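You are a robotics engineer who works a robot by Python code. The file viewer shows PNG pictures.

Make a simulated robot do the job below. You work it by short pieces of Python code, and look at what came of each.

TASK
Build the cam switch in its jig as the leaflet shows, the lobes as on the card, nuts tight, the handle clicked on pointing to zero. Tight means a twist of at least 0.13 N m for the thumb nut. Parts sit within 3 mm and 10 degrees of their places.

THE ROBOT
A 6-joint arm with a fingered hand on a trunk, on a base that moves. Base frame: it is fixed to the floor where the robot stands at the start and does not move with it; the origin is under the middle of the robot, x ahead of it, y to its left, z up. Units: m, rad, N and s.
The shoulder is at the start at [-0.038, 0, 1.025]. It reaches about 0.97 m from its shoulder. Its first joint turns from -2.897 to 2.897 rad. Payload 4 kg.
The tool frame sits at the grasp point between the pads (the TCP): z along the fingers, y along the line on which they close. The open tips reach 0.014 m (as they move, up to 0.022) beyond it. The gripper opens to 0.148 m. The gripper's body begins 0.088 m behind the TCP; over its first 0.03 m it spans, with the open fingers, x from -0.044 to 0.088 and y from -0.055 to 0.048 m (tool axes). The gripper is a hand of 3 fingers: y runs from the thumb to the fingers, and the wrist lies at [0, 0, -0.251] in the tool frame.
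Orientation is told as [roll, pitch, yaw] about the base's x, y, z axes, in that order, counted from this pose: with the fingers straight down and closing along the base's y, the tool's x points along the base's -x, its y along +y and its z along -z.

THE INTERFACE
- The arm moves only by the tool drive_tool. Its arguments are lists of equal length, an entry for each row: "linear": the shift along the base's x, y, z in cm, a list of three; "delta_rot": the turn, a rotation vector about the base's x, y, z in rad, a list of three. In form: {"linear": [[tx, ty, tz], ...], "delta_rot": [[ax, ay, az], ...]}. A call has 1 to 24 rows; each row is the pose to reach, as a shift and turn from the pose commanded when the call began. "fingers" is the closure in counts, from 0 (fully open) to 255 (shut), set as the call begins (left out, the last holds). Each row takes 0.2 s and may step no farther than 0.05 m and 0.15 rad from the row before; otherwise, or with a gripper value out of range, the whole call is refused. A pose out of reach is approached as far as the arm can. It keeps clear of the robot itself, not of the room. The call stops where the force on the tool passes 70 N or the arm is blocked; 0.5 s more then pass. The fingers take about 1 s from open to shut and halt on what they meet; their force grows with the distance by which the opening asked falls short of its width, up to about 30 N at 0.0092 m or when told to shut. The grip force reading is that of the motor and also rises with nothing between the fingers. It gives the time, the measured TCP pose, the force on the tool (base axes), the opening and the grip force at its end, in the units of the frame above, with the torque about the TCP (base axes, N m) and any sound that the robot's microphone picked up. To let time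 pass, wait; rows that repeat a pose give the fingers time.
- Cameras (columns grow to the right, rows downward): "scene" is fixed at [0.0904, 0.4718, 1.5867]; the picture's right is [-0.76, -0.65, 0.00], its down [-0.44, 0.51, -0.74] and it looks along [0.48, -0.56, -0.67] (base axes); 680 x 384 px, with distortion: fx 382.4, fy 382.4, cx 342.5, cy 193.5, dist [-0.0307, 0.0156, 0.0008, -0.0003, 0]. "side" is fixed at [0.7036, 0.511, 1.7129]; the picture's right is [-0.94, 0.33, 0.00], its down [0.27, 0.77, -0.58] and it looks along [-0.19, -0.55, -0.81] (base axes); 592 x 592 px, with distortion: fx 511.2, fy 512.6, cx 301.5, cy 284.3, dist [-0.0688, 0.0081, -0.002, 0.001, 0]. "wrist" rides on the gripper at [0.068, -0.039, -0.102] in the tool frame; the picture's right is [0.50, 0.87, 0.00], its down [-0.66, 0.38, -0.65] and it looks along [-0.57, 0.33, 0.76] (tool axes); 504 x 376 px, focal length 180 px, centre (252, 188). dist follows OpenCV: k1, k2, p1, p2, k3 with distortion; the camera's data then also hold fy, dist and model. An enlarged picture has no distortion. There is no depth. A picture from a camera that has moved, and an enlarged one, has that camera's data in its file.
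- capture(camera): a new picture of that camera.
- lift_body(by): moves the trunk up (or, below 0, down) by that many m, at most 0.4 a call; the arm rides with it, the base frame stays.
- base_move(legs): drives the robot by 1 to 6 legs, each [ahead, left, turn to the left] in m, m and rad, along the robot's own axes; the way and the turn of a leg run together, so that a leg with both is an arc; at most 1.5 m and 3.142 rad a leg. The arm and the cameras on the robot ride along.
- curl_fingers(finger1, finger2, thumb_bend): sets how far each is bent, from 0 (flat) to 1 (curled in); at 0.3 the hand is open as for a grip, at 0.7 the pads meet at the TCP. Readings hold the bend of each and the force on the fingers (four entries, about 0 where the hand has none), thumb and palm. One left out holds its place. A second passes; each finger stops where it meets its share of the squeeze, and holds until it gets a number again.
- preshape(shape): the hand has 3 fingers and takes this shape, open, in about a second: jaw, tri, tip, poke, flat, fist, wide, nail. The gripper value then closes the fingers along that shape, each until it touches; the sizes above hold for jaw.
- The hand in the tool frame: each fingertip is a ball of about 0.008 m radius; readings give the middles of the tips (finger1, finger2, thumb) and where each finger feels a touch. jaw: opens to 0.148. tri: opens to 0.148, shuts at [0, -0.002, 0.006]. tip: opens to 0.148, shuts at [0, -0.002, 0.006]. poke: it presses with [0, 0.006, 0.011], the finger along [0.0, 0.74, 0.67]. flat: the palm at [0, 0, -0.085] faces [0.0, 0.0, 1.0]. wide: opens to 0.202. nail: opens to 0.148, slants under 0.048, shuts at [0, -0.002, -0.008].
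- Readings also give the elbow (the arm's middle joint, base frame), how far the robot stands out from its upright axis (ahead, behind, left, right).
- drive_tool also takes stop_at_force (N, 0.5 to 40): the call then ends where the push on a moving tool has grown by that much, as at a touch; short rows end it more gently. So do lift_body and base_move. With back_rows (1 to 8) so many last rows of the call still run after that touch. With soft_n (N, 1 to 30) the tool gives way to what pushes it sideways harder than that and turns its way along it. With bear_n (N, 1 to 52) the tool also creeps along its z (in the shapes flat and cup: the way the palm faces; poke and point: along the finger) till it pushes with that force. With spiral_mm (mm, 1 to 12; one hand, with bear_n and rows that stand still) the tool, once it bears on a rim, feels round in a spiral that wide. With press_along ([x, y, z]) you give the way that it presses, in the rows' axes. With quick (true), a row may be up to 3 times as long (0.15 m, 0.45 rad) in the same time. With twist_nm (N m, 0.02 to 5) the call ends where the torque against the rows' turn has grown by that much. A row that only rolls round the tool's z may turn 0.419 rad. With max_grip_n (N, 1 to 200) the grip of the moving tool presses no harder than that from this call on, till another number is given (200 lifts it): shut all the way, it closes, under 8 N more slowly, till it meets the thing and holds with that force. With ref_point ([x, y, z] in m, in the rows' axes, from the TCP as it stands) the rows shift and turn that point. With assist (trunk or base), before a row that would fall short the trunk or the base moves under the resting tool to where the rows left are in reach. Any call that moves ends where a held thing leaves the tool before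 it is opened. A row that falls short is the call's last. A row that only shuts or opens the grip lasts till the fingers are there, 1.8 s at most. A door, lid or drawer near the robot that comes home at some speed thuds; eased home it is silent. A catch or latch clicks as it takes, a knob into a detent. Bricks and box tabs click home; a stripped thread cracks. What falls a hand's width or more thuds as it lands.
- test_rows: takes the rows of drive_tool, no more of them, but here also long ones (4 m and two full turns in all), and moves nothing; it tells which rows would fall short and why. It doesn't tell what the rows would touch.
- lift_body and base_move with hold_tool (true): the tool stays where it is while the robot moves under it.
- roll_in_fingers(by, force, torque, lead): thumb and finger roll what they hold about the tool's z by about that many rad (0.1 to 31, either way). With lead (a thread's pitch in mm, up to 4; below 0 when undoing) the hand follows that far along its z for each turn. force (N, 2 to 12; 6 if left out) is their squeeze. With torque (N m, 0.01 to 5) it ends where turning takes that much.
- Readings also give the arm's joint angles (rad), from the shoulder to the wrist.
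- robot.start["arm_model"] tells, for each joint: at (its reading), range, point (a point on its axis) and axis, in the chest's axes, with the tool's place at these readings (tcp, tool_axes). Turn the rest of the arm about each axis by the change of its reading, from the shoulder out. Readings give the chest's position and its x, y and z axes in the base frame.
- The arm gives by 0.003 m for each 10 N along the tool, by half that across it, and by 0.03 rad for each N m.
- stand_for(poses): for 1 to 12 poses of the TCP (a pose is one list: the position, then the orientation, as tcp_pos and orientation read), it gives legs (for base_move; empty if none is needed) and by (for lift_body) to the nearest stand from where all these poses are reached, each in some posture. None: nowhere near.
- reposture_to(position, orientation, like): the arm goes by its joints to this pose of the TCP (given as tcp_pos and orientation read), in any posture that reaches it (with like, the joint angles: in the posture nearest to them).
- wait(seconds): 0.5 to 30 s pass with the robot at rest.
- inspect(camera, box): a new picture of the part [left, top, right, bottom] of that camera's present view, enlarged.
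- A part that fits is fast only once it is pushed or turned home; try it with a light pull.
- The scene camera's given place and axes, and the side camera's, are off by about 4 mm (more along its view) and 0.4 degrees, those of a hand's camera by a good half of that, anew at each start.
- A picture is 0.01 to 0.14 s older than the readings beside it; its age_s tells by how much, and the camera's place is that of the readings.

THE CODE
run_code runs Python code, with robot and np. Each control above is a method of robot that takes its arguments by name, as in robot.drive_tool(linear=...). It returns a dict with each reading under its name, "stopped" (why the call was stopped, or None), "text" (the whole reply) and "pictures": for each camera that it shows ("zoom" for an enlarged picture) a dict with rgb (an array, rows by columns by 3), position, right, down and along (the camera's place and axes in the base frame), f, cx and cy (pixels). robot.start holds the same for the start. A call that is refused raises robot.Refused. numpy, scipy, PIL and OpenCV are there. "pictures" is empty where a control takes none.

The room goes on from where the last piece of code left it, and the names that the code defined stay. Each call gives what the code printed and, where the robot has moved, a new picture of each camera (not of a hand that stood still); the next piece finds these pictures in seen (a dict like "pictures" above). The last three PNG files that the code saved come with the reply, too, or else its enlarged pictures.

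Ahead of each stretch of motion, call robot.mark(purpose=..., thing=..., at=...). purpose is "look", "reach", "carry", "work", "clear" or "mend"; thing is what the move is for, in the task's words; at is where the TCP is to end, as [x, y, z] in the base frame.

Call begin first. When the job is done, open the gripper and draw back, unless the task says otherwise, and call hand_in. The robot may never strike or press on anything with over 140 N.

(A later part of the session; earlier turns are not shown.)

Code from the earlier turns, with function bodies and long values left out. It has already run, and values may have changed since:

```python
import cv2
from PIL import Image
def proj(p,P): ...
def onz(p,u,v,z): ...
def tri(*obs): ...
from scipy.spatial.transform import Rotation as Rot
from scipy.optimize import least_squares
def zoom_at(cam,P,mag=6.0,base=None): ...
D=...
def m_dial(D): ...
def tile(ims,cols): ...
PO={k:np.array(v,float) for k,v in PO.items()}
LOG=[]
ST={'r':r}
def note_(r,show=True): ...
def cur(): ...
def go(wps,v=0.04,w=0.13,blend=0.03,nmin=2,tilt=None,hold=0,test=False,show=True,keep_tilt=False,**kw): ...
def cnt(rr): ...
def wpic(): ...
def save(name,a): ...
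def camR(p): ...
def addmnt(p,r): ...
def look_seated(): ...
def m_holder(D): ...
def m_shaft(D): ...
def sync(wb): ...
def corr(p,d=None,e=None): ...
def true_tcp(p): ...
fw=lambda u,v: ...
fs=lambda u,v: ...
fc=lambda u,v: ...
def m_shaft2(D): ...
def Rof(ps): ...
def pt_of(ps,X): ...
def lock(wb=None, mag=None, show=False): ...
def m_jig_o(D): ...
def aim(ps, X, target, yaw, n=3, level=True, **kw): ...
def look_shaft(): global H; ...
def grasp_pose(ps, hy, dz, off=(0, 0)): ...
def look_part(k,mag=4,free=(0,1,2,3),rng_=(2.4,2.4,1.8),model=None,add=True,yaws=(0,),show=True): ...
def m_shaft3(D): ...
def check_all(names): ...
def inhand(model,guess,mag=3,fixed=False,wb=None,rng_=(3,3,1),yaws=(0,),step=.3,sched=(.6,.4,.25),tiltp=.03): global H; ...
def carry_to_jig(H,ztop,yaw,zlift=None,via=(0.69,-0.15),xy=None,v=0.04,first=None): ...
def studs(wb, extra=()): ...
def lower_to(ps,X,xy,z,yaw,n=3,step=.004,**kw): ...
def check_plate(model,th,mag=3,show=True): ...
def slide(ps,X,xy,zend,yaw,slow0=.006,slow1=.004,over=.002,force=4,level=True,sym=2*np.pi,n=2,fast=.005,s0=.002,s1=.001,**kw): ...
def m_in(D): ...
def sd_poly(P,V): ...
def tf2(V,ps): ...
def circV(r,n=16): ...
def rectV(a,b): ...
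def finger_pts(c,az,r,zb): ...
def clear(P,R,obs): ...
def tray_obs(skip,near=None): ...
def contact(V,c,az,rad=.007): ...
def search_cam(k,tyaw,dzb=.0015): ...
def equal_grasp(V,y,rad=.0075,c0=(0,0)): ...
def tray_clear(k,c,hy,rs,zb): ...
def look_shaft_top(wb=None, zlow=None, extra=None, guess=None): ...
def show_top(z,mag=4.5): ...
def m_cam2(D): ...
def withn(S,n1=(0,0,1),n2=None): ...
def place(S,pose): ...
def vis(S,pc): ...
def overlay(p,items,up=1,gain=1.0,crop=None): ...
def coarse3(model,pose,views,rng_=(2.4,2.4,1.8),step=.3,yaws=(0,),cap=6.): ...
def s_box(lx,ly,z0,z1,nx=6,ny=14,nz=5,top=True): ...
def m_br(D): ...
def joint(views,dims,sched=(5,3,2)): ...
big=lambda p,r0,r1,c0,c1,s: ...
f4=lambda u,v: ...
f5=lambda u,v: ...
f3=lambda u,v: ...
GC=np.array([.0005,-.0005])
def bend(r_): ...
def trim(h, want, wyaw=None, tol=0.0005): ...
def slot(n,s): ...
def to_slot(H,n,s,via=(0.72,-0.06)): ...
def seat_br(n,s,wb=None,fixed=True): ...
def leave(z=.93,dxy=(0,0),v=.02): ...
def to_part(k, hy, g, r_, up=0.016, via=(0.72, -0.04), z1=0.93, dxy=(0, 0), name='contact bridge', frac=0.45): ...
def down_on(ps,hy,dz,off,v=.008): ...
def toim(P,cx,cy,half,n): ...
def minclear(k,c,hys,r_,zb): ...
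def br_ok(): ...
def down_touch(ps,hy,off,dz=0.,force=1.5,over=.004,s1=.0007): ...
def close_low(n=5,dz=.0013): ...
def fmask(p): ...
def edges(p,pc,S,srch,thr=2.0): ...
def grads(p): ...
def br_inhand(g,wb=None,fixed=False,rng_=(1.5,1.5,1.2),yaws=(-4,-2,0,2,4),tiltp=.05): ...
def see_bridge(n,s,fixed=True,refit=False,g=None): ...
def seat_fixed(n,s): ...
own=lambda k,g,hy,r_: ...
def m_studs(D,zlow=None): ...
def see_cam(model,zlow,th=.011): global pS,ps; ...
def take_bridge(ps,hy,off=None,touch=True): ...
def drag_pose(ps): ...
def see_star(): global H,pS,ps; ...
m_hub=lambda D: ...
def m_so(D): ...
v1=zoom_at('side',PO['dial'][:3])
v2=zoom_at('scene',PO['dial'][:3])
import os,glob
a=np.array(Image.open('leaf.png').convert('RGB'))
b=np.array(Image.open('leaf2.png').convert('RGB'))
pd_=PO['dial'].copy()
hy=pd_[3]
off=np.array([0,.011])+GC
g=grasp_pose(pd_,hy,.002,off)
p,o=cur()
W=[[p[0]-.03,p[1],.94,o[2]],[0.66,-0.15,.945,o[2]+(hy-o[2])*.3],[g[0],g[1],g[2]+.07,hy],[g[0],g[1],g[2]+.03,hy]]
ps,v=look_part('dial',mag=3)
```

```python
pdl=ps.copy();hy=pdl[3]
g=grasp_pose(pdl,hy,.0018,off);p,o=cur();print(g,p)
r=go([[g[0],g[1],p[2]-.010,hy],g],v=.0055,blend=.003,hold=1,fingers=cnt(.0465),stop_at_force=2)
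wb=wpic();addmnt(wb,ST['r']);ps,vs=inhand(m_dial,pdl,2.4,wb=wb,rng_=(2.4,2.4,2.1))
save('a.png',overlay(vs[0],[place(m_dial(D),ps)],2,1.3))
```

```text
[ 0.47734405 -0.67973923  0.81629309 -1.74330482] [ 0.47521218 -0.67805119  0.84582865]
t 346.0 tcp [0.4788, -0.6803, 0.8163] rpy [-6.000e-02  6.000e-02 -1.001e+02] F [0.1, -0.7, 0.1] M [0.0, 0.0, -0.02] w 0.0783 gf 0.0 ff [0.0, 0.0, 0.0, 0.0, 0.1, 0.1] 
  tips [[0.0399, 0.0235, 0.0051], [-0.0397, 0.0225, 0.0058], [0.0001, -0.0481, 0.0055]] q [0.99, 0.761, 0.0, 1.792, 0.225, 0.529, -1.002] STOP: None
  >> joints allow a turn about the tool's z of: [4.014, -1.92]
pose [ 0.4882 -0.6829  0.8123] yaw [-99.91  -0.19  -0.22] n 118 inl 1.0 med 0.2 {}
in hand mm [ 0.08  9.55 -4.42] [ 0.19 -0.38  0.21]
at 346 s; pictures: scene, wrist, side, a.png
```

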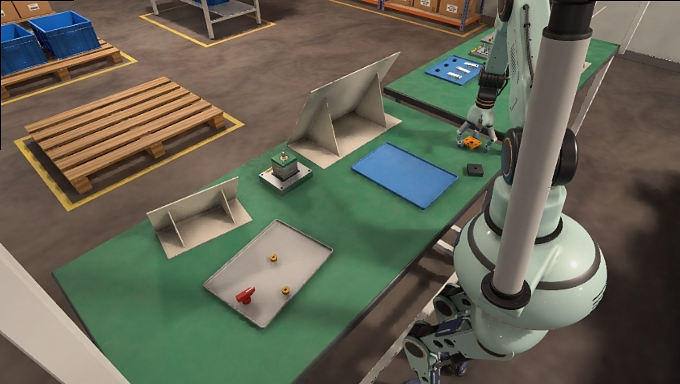

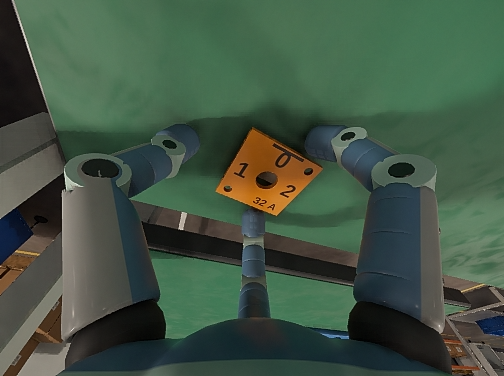

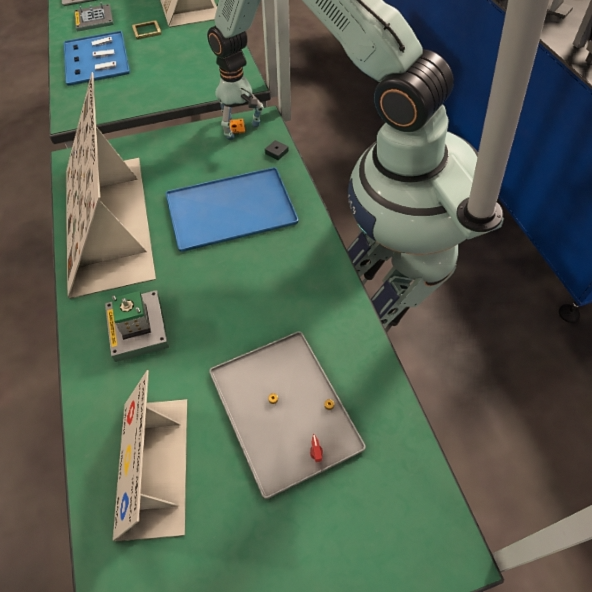

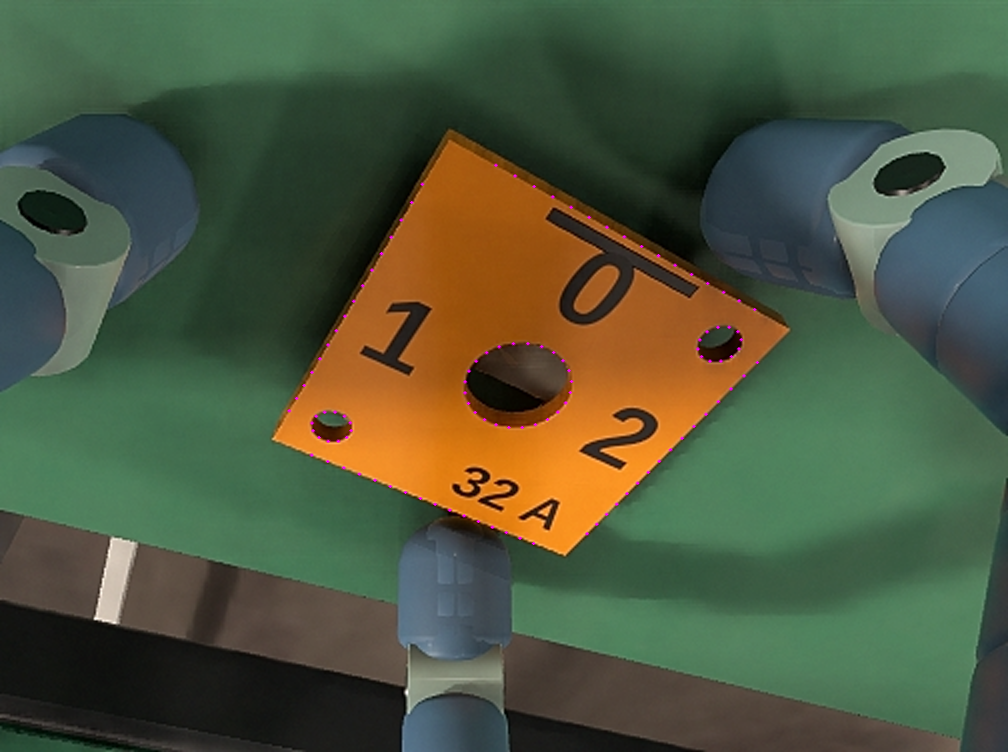

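```python
r=note_(robot.drive_tool(linear=[[0,0,-.06],[0,0,-.11],[0,0,-.11],[0,0,-.11],[0,0,-.11],[0,0,-.11]],delta_rot=[[0,0,0]]*6,fingers=255,max_grip_n=11))
wb=wpic();addmnt(wb,ST['r']);ps,vs=inhand(m_dial,ps,2.4,wb=wb,rng_=(3,3,2.1),yaws=(-3,0,3))
save('a.png',overlay(vs[0],[place(m_dial(D),ps)],2,1.3))
```

```text
t 349.1 tcp [0.4781, -0.6803, 0.8146] rpy [-6.000e-02  6.000e-02 -1.001e+02] F [0.1, -0.4, 0.3] M [-0.01, -0.03, -0.02] w 0.0311 gf 11.2 ff [6.0, 5.9, 0.0, 0.1, 1.9, 0.1] 
  tips [[0.0335, 0.0179, 0.0046], [-0.0328, 0.0173, 0.0065], [-0.0003, -0.0037, 0.0045]] q [0.99, 0.761, 0.0, 1.792, 0.225, 0.525, -1.004] STOP: None
  >> mean force: [-0.35, 0.18, 0.47] | touch: [[0.028, 0.0179, 0.0052], [-0.0276, 0.018, 0.0052], [0.0013, 0.0025, 0.0044]] | joints allow a turn about the tool's z of: [4.014, -1.92]
pose [ 0.4855 -0.6855  0.8102] yaw [-103.43    0.3     1.05] n 37 inl 0.81 med 0.47 {}
in hand mm [ 3.07  7.06 -5.07] [-1.03 -0.16 -3.17]
at 349 s; pictures: scene, wrist, side, a.png
```

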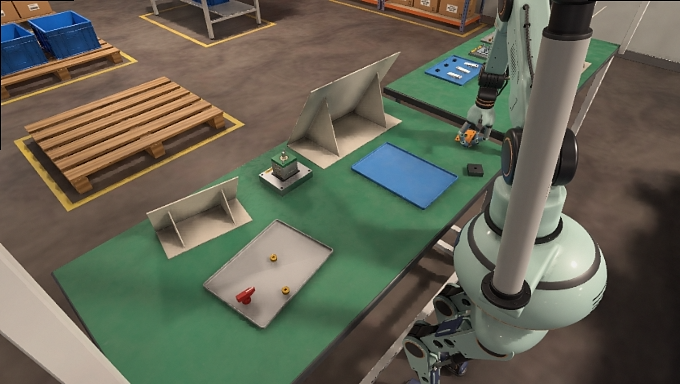

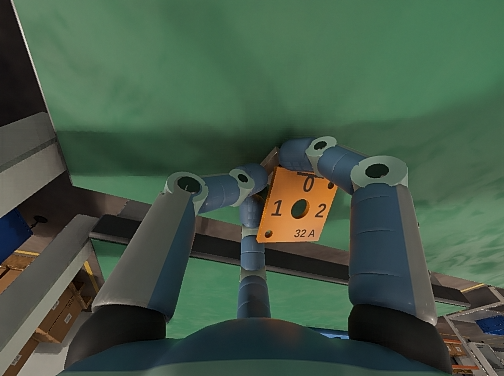

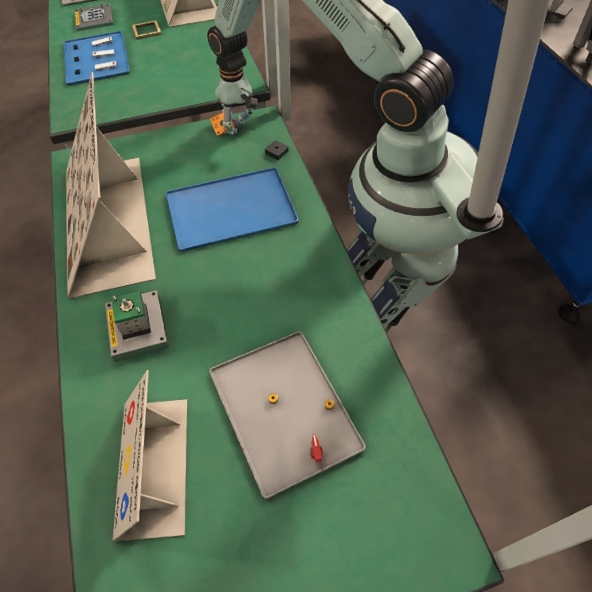

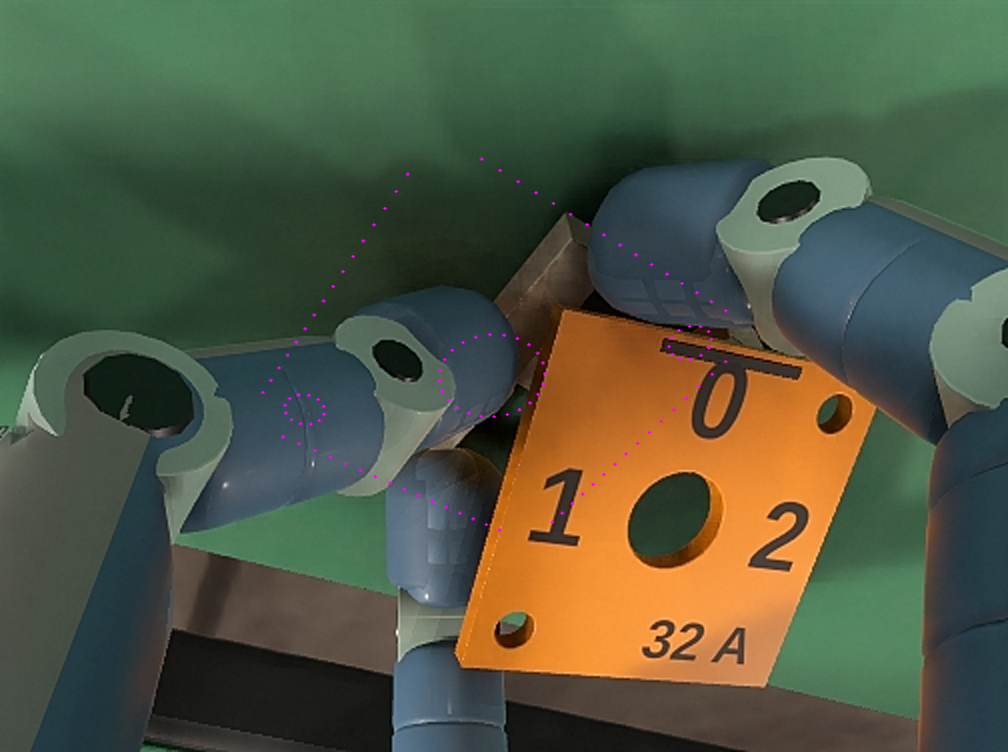

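```python
p,o=cur();P=p+np.array([.025,0,0])
wb=wpic();vs=[zoom_at('wrist',P,2,wb),zoom_at('side',P),zoom_at('scene',P)]
f_=lambda p,c:np.clip(cv2.resize(p['rgb'][c[0]:c[1],c[2]:c[3]],None,fx=c[4],fy=c[4],interpolation=cv2.INTER_CUBIC)*1.2,0,255)
save('a.png',f_(vs[0],(0,376,0,504,2.5)))
save('b.png',tile([f_(vs[1],(150,430,150,440,3.2)),f_(vs[2],(70,320,200,480,3.3))],2))
print(vs[1]['rgb'].shape)
```

```text
(592, 592, 3)
at 350 s; pictures: a.png, b.png
```

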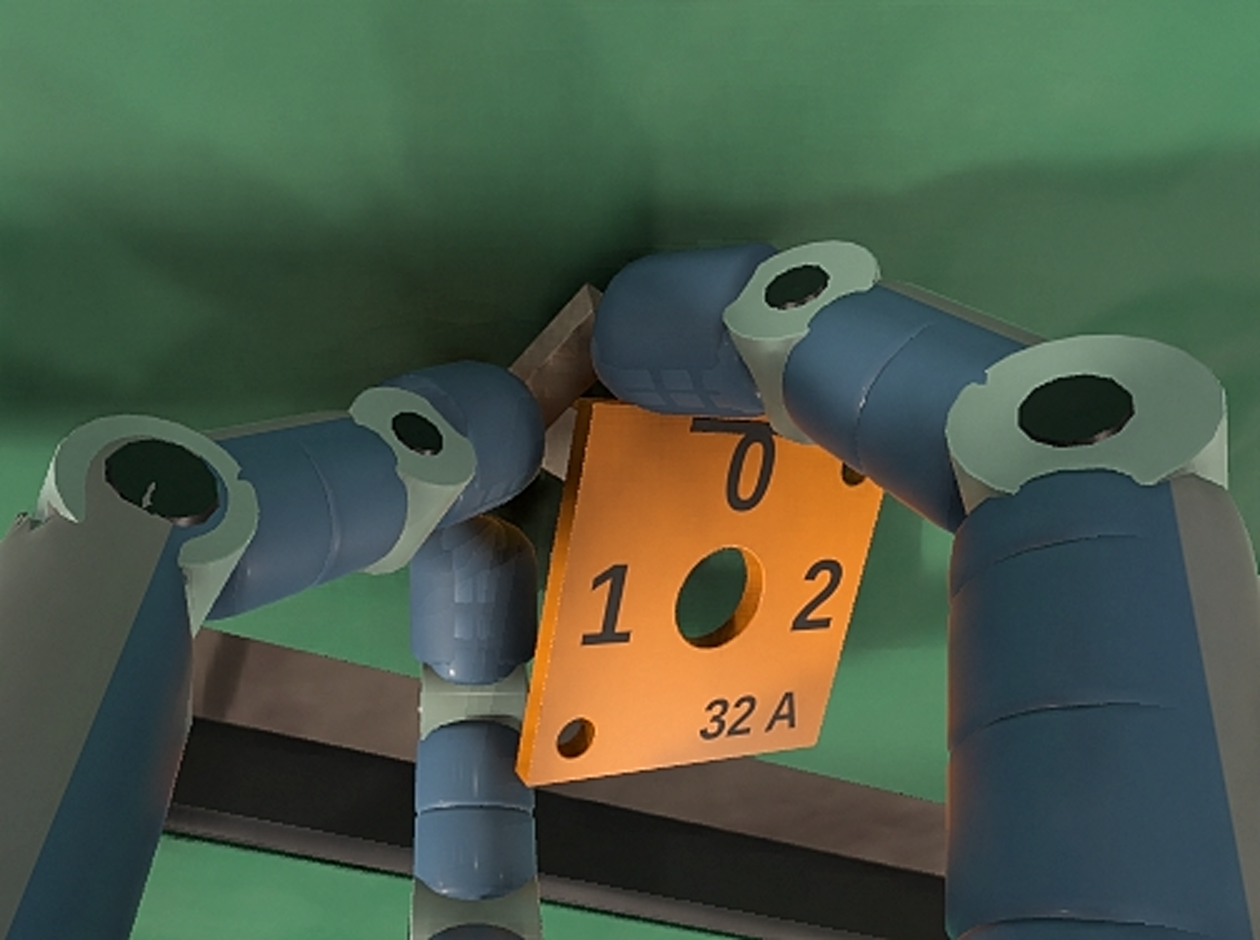

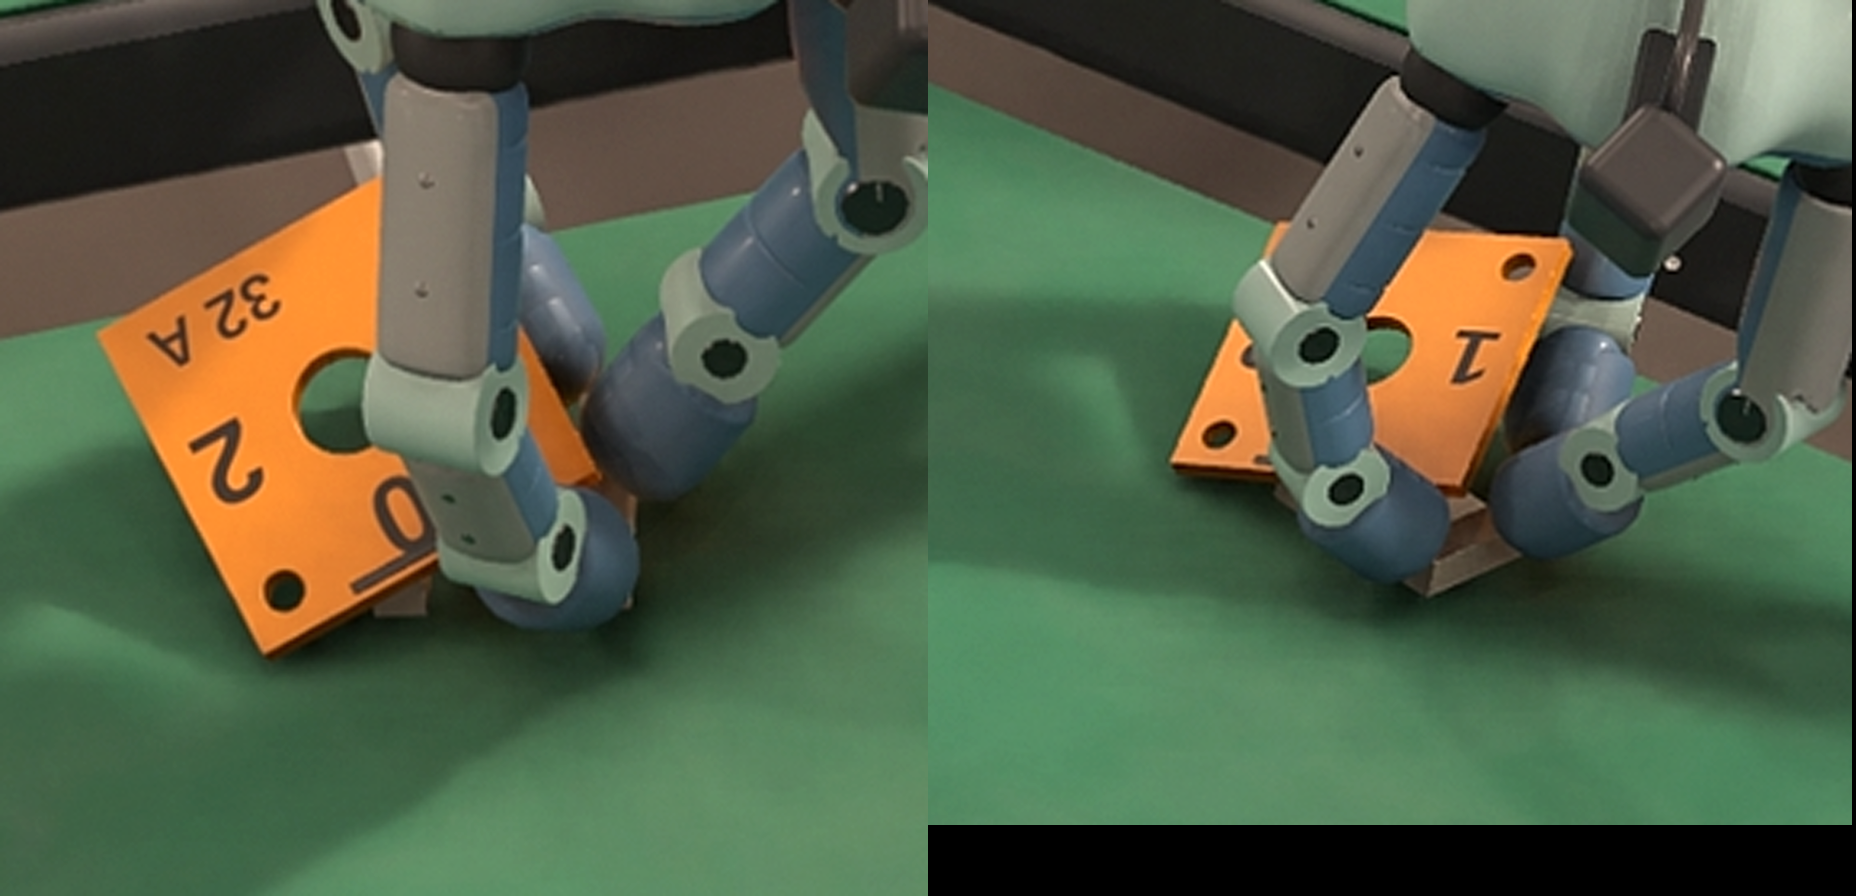

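```python
def look3(P,wm=2):
    wb=wpic();vs=[zoom_at('wrist',P,wm,wb),zoom_at('side',P),zoom_at('scene',P)]
    f_=lambda p,c:np.clip(cv2.resize(p['rgb'][c[0]:c[1],c[2]:c[3]],None,fx=c[4],fy=c[4],interpolation=cv2.INTER_CUBIC)*1.2,0,255)
    save('a.png',f_(vs[0],(0,376,0,504,2.5)))
    save('b.png',tile([f_(vs[1],(150,450,150,450,3.)),f_(vs[2],(50,350,190,490,3.))],2));return vs
vs=look3(P)
```

```text
at 350 s; pictures: a.png, b.png
```

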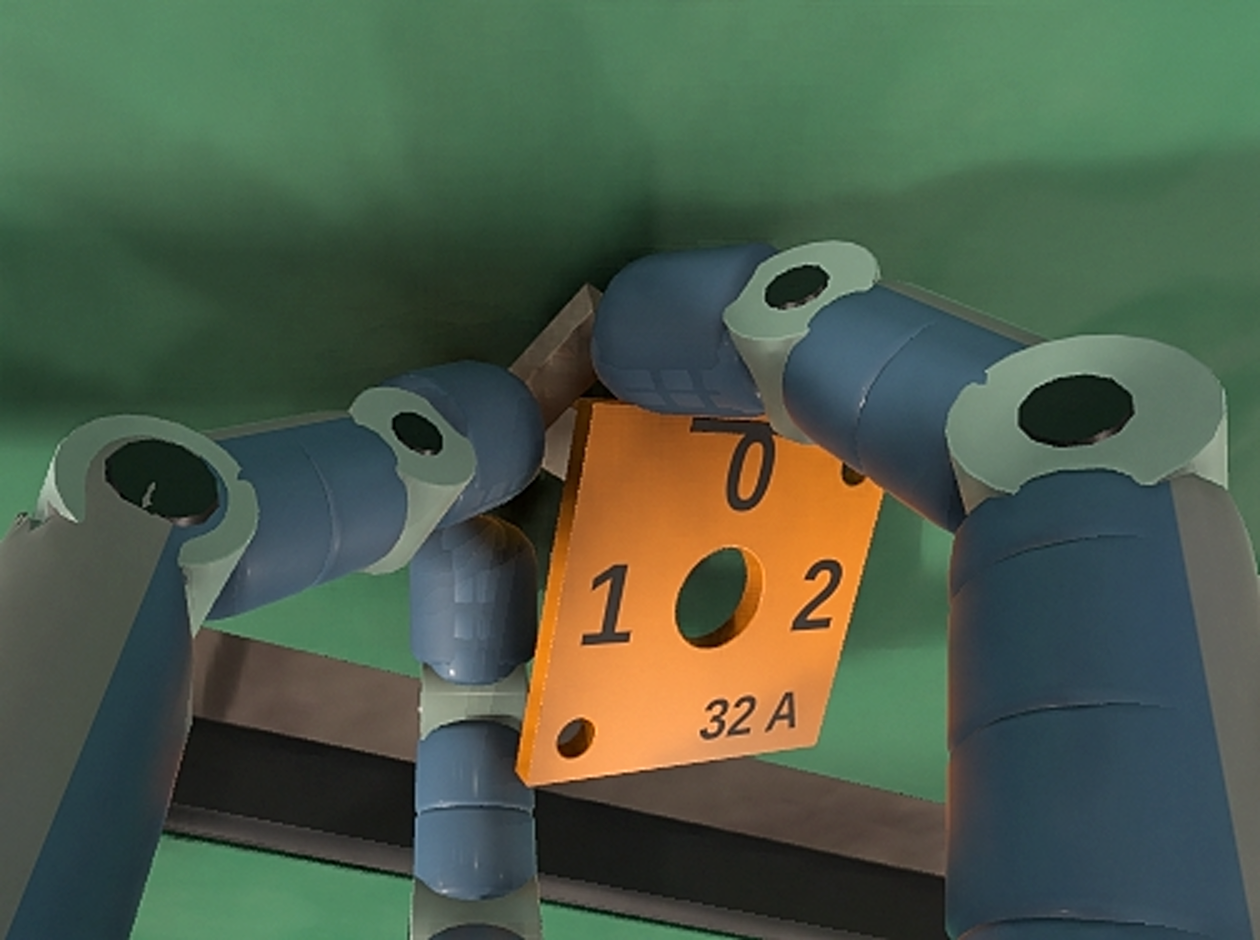

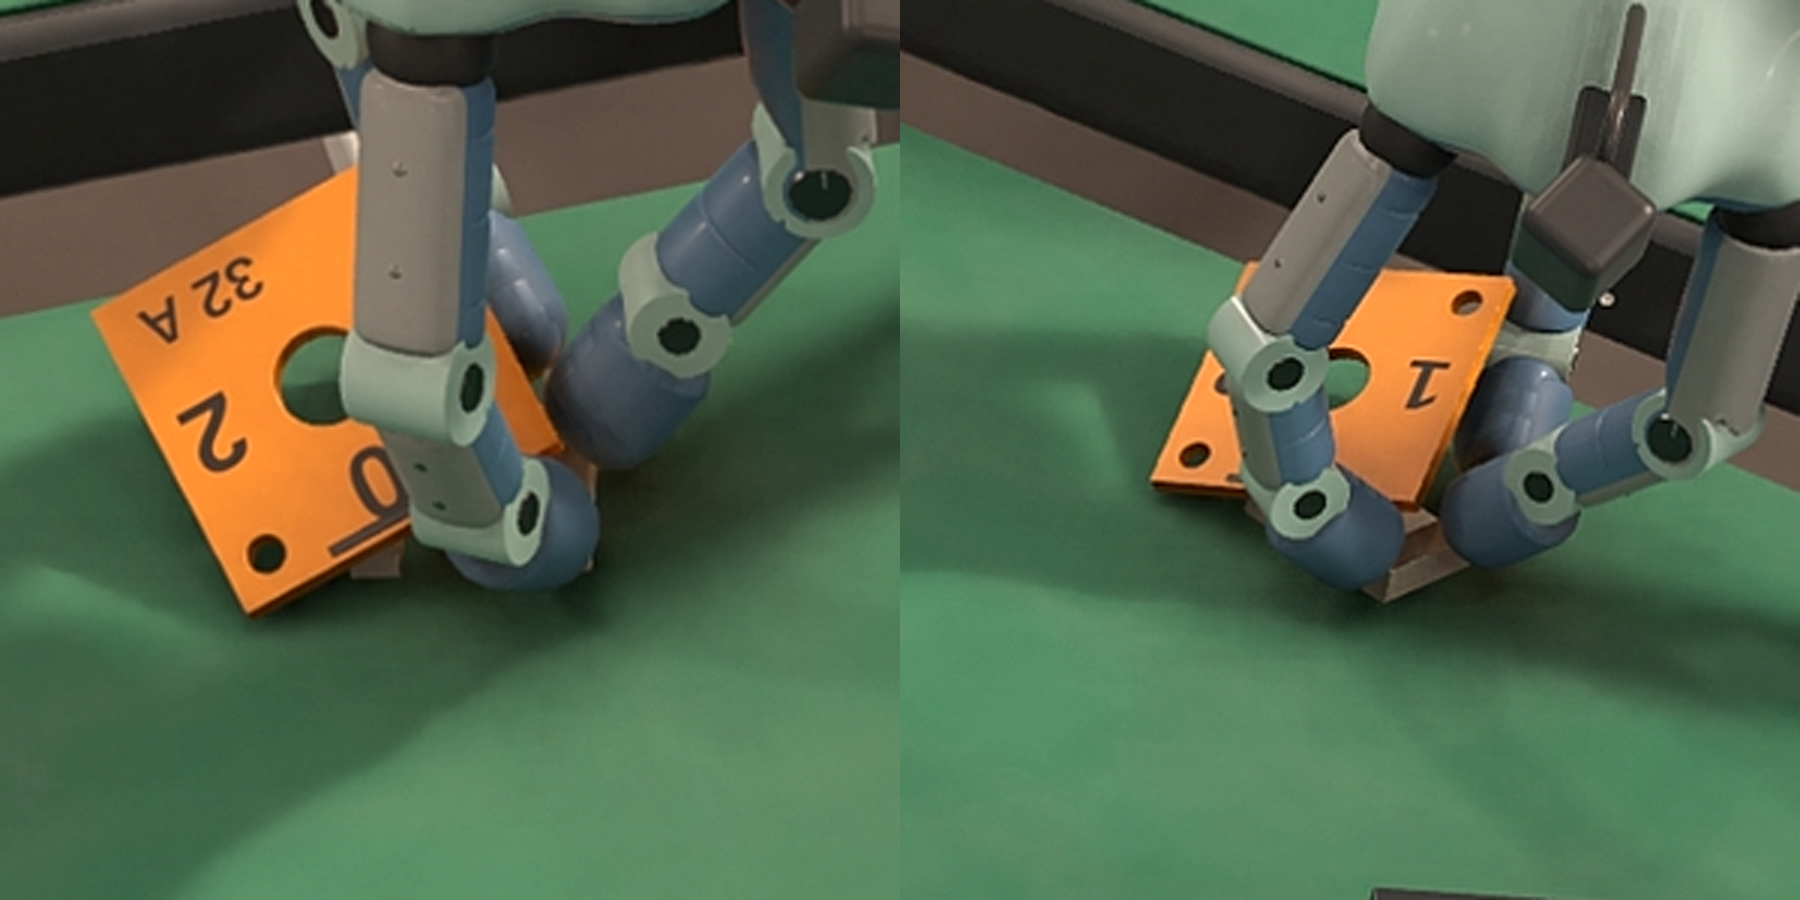

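```python
W_=lambda u,v:(corr(vs[0]),u/2.5,v/2.5)
S_=lambda u,v:(corr(vs[1]),u/3+150,v/3+150)
C_=lambda u,v:(corr(vs[2]),(u-900)/3+190,v/3+50)
# dial model: +x toward '32 A', '2' side = +y
h=.028
obs=[([h,h,0],[W_(815,747),S_(92,313)]),([-h,h,0],[S_(251,613),C_(1150,485)]),([-h,-h,0],[W_(594,403),S_(557,445),C_(1415,502)]),([h,-h,0],[W_(528,787),C_(1507,279)]),
     ([-.021,.021,0],[S_(266,554),C_(1194,455)]),([.021,-.021,0],[W_(575,737),C_(1466,303)]),([0,0,0],[W_(720,597)])]
def f(x):
    R=Rot.from_rotvec(x[3:]);return np.concatenate([proj(p,x[:3]+R.apply(X))[0]-[u,v] for X,ob in obs for p,u,v in ob])
s=least_squares(f,np.r_[.5,-.69,.82,0,0,-1.7]);xd=s.x;Rd=Rot.from_rotvec(xd[3:]);print(xd[:3],abs(s.fun).max(),'normal',Rd.apply([0,0,1]).round(3),'tilt',np.degrees(np.arccos(Rd.apply([0,0,1])[2])))
p,o=cur();Rh=Rot.from_euler('z',o[2]);toH=lambda P:(Rh.inv().apply(np.array(P)-np.r_[p[:2],0])*1e3).round(1)
for X in ([h,h,0],[-h,h,0],[-h,-h,0],[h,-h,0],[0,0,0]): print(X,'top',toH(xd[:3]+Rd.apply(X)),'bot',toH(xd[:3]+Rd.apply(np.array(X)-[0,0,.004])))
print('orig centre',toH(pdl[:3]))
print('bar end L',[toH(onz(*S_(u,v),.802)) for u,v in ((351,577),(400,576),(592,570))])
print('corner',toH(tri(W_(589,286),C_(1385,602))[0]),tri(W_(589,286),C_(1385,602))[1],toH(tri(W_(588,315),C_(1388,580))[0]))
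print([toH(onz(*C_(u,v),.802)) for u,v in ((1385,602),(1470,565),(1365,587))])
print('orig bars',[toH(onz(corr(v1),u/1.5,v/1.5,.802)) for u,v in ((373,490),(396,489),(461,482),(485,480))])
print(p)
```

```text
[ 0.51950946 -0.69148952  0.8235624 ] 1.894991498413674 normal [0.263 0.47  0.842] tilt 32.60410359234803
[0.028, 0.028, 0] top [ 21.6  77.9 827. ] bot [ 23.7  77.2 823.6]
[-0.028, 0.028, 0] top [-25.3  59.5 802.5] bot [-23.2  58.8 799.1]
[-0.028, -0.028, 0] top [-14.1   7.6 820.1] bot [-12.1   6.9 816.7]
[0.028, -0.028, 0] top [ 32.8  25.9 844.6] bot [ 34.8  25.2 841.2]
[0, 0, 0] top [  3.8  42.7 823.6] bot [  5.8  42.  820.2]
orig centre [  0.    9.7 812.1]
bar end L [array([-18.1,  42.8, 802. ]), array([-19.1,  35.1, 802. ]), array([-22.6,   5.1, 802. ])]
corner [-19.8   5.3 800.3] [0.00012750718810348286, 0.00012750718810347305] [-17.3   6.9 803.4]
[array([-22.2,   3.8, 802. ]), array([  1.5,   1.1, 802. ]), array([-21. ,   9.5, 802. ])]
orig bars [array([ -3.7,  35.9, 802. ]), array([ -4.4,  28.6, 802. ]), array([ -4.2,   8. , 802. ]), array([-4.50e+00,  4.00e-01,  8.02e+02])]
[ 0.4781 -0.6803  0.8146]
at 350 s; pictures: none, as the robot has not moved
```

```python
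k=1900/2040*1.5
print('orig bars',[toH(onz(corr(v1),u/k,v/k,.800)) for u,v in ((373,490),(396,489),(461,482),(485,480))])
print('now',[toH(onz(*S_(u,v),.800)) for u,v in ((351,577),(400,576),(592,570))])
print([toH(onz(*C_(u,v),.800)) for u,v in ((1385,602),(1470,565),(1365,587),(1248,512))])
print('wrist pts on z=.808',[toH(onz(*W_(u,v),.808)) for u,v in ((588,315),(520,385),(545,470),(560,478),(575,405))])
g=1.8
ims=[np.clip(cv2.resize(v1['rgb'][230:380,210:390],None,fx=5,fy=5,interpolation=cv2.INTER_CUBIC)*1.6,0,255),np.clip(cv2.resize(v2['rgb'][140:280,250:430],None,fx=5,fy=5,interpolation=cv2.INTER_CUBIC)*1.6,0,255)]
save('b.png',tile(ims,2))
vz=zoom_at('wrist',np.r_[p[:2],.806],5)
vc=vs[2]
save('a.png',tile([np.clip(cv2.resize(vz['rgb'],None,fx=2,fy=2,interpolation=cv2.INTER_CUBIC)*2.2,0,255),np.clip(cv2.resize(vc['rgb'][170:270,280:400],None,fx=7,fy=7,interpolation=cv2.INTER_CUBIC)*2.,0,255)],2))
```

```text
orig bars [array([-20.4,  28.7, 800. ]), array([-21.1,  21. , 800. ]), array([-21. ,  -1.1, 800. ]), array([-21.3,  -9.3, 800. ])]
now [array([-15.5,  42.8, 800. ]), array([-16.5,  35.2, 800. ]), array([-20. ,   5.1, 800. ])]
[array([-19.5,   5.3, 800. ]), array([  4.2,   2.5, 800. ]), array([-18.4,  11. , 800. ]), array([-15.4,  42.4, 800. ])]
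wrist pts on z=.808 [array([-19.2,   4.7, 808. ]), array([ -5.1,   2.7, 808. ]), array([  6.3,  14.4, 808. ]), array([  6.5,  17.3, 808. ]), array([ -6.1,  11.5, 808. ])]
at 350 s; pictures: b.png, a.png
```

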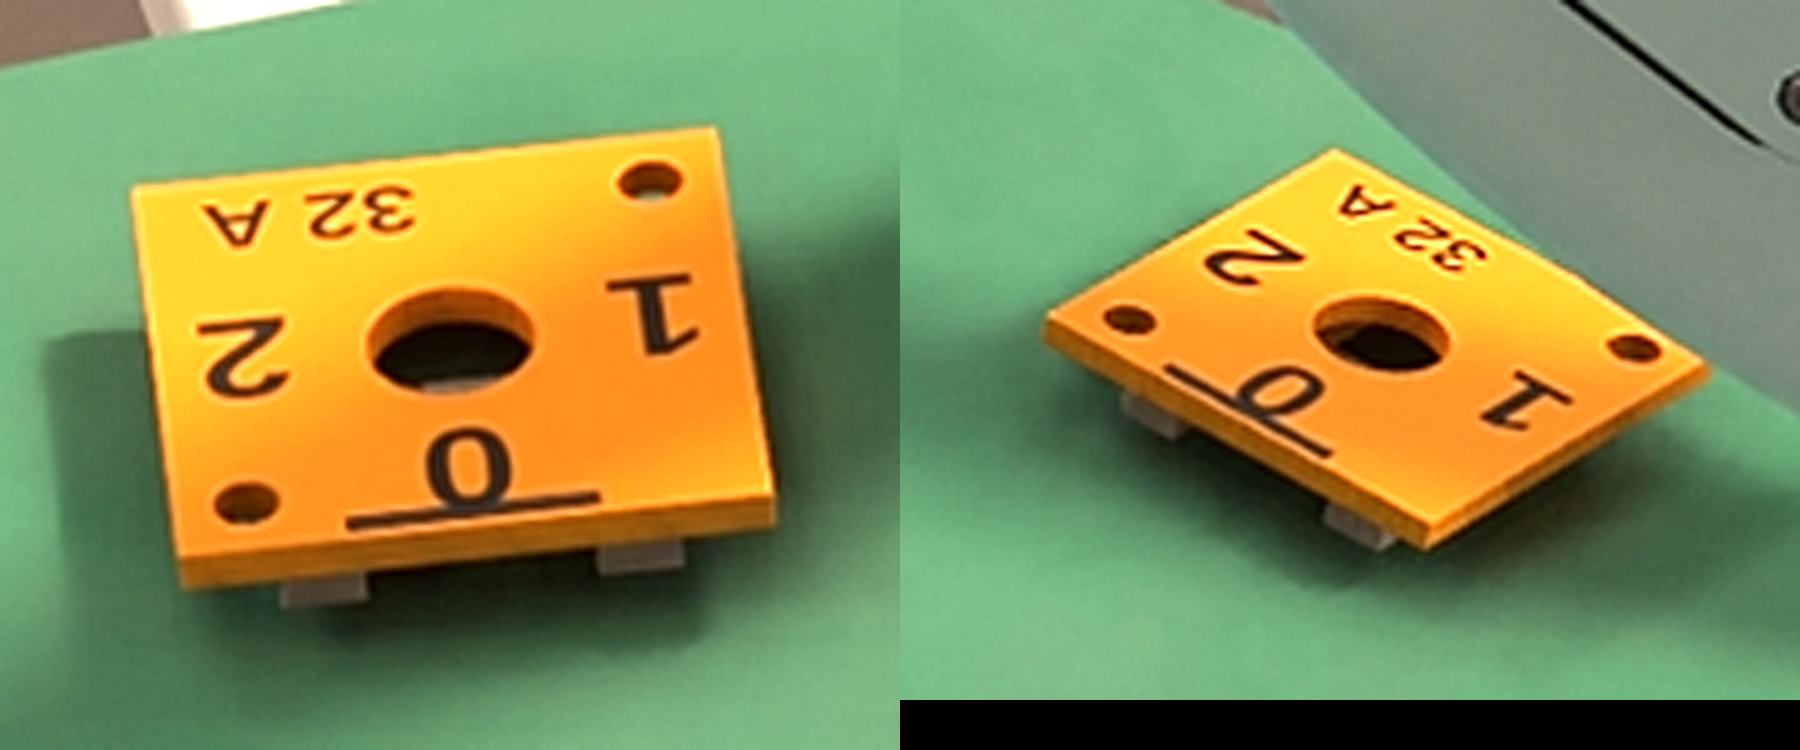

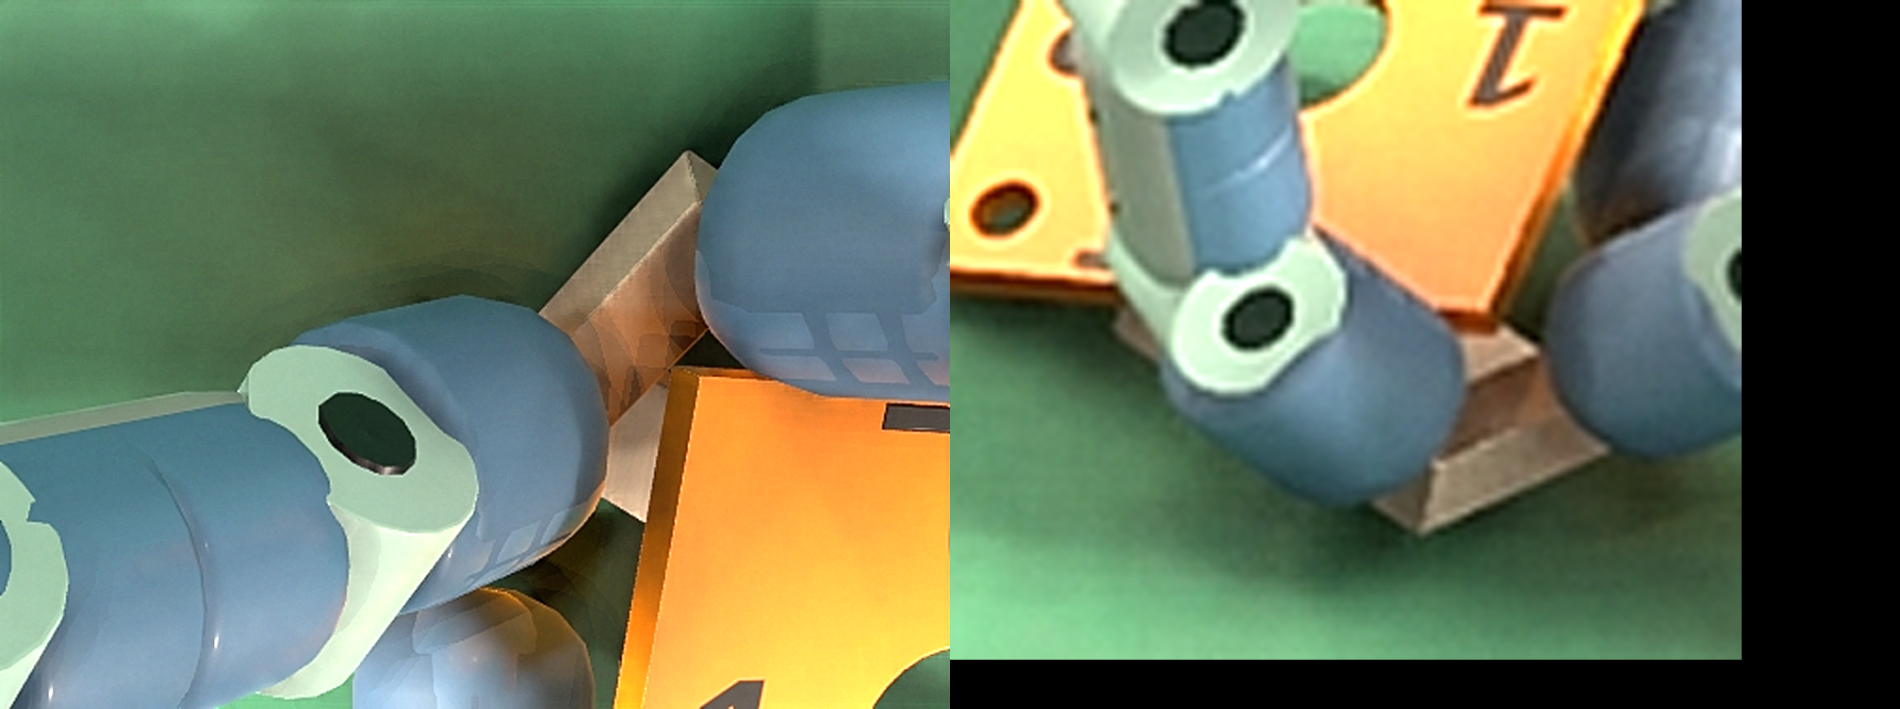

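```python
r=note_(robot.wait(seconds=.5));print(r['text'])
import itertools
for l in LOG[-400:]:
    pass
T=[(l['bend'],l['fingertips'],l.get('shape')) for l in LOG if 'bend' in l and l.get('shape') in('jaw','tip')]
print(T[-1],len(T))
A=np.array([[b[i],np.hypot(*t[i][:2]),t[i][2]] for b,t,s in T for i in range(3)]) if isinstance(T[0][0],(list,tuple)) else None
for lo in np.arange(.28,.76,.03):
    m=(A[:,0]>=lo)&(A[:,0]<lo+.03)
    if m.sum(): print(round(lo,2),m.sum(),A[m].mean(0).round(4))
```

```text
t 350.2 tcp [0.4789, -0.6802, 0.8178] rpy [   0.      0.17 -100.1 ] F [-1.2, 0.4, 7.8] M [0.07, -0.07, 0.01] w 0.0193 gf 11.4 ff [6.9, 4.8, 0.1, 0.1, 5.7, 0.1] 
  tips [[0.0242, 0.0127, 0.0031], [-0.0219, 0.0125, 0.0033], [0.0003, 0.002, 0.0021]] q [0.991, 0.757, 0.0, 1.792, 0.229, 0.531, -1.007] STOP: None
  >> mean force: [-0.57, 1.01, 6.73] | touch: [[0.0213, 0.0128, 0.0095], [-0.0234, 0.0092, 0.0115], [-0.003, 0.0034, 0.0104]]
clock: 350.2
tcp_pos: [0.4789, -0.6802, 0.8178]
orientation: [0.0, 0.003, -1.747]
contact_force: [-1.2, 0.4, 7.8]
mean force: [-0.57, 1.01, 6.73]
moment: [0.07, -0.07, 0.01]
grip_width: 0.0193
grip_force: 11.4
shape: tip
bend: [0.61, 0.61, 0.74]
finger forces: [6.9, 4.8, 0.1, 0.1, 5.7, 0.1]
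fingertips: [[0.0242, 0.0127, 0.0031], [-0.0219, 0.0125, 0.0033], [0.0003, 0.002, 0.0021]]
touch: [[0.0213, 0.0128, 0.0095], [-0.0234, 0.0092, 0.0115], [-0.003, 0.0034, 0.0104]]
joint angles: [0.991, 0.757, 0.0, 1.792, 0.229, 0.531, -1.007]
elbow: [0.3926, -0.4939, 1.3502]
trunk travel left (down, up): [-0.274, 0.042]
robot x, y, heading: [0.2258, -0.2566, 0.003]
stands out: [0.302, 0.278, 0.361, 0.492]
chest position: [0.1726, -0.2578, 1.1289]
chest axes: [[0.9912, 0.0033, -0.1325], [-0.0034, 1.0, -0.0004], [0.1325, 0.0008, 0.9912]]
([0.61, 0.61, 0.74], [[0.0242, 0.0127, 0.0031], [-0.0219, 0.0125, 0.0033], [0.0003, 0.002, 0.0021]], 'tip') 152
0.28 3 [0.3    0.0821 0.0059]
0.46 36 [0.4872 0.0469 0.006 ]
0.49 42 [0.5    0.0452 0.006 ]
0.52 56 [0.5387 0.0377 0.0055]
0.55 2 [0.575  0.0323 0.0052]
0.58 9 [0.6089 0.0241 0.0047]
0.61 120 [0.6354 0.0198 0.0058]
0.64 93 [0.6592 0.0151 0.0055]
0.67 85 [0.6941 0.0101 0.0043]
0.7 9 [0.7111 0.0069 0.0037]
0.73 1 [0.74   0.002  0.0021]
at 350 s; pictures: scene, wrist, side
```

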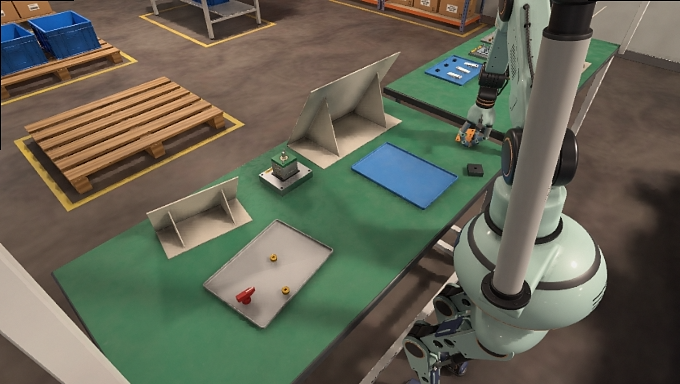

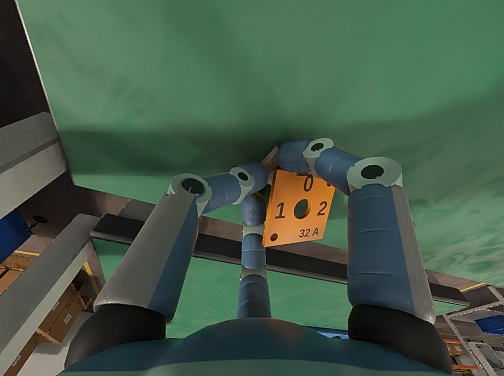

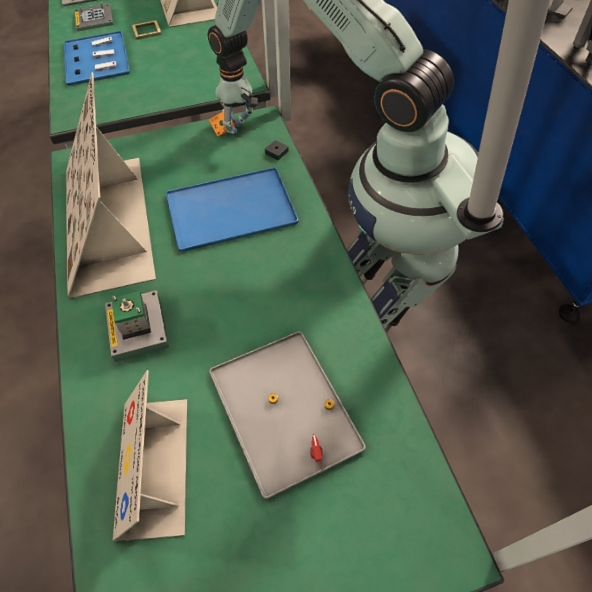

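```python
p,o=cur();Rh=Rot.from_euler('z',o[2]);Hp0=p.copy()
robot.mark(purpose='mend',thing='dial plate',at=[float(p[0]),float(p[1]),0.818])
d=Rh.apply([0,-.002,.003])*100
r=note_(robot.drive_tool(linear=[list(d*.5),list(d),list(d)],delta_rot=[[0,0,0]]*3,fingers=cnt(.036)))
vs=look3(P)
```

```text
t 351.3 tcp [0.4762, -0.6789, 0.8179] rpy [-6.000e-02  1.700e-01 -1.001e+02] F [0.4, -0.2, 0.0] M [-0.02, 0.0, 0.03] w 0.0561 gf 0.1 ff [0.0, 0.0, 0.0, 0.0, 0.0, 0.0] 
  tips [[0.0318, 0.0176, 0.0061], [-0.0308, 0.0183, 0.0057], [-0.0001, -0.0348, 0.0059]] q [0.993, 0.754, 0.0, 1.799, 0.225, 0.529, -1.005] STOP: None
  >> joints allow a turn about the tool's z of: [4.014, -1.92]
at 351 s; pictures: scene, wrist, side, a.png, b.png
```

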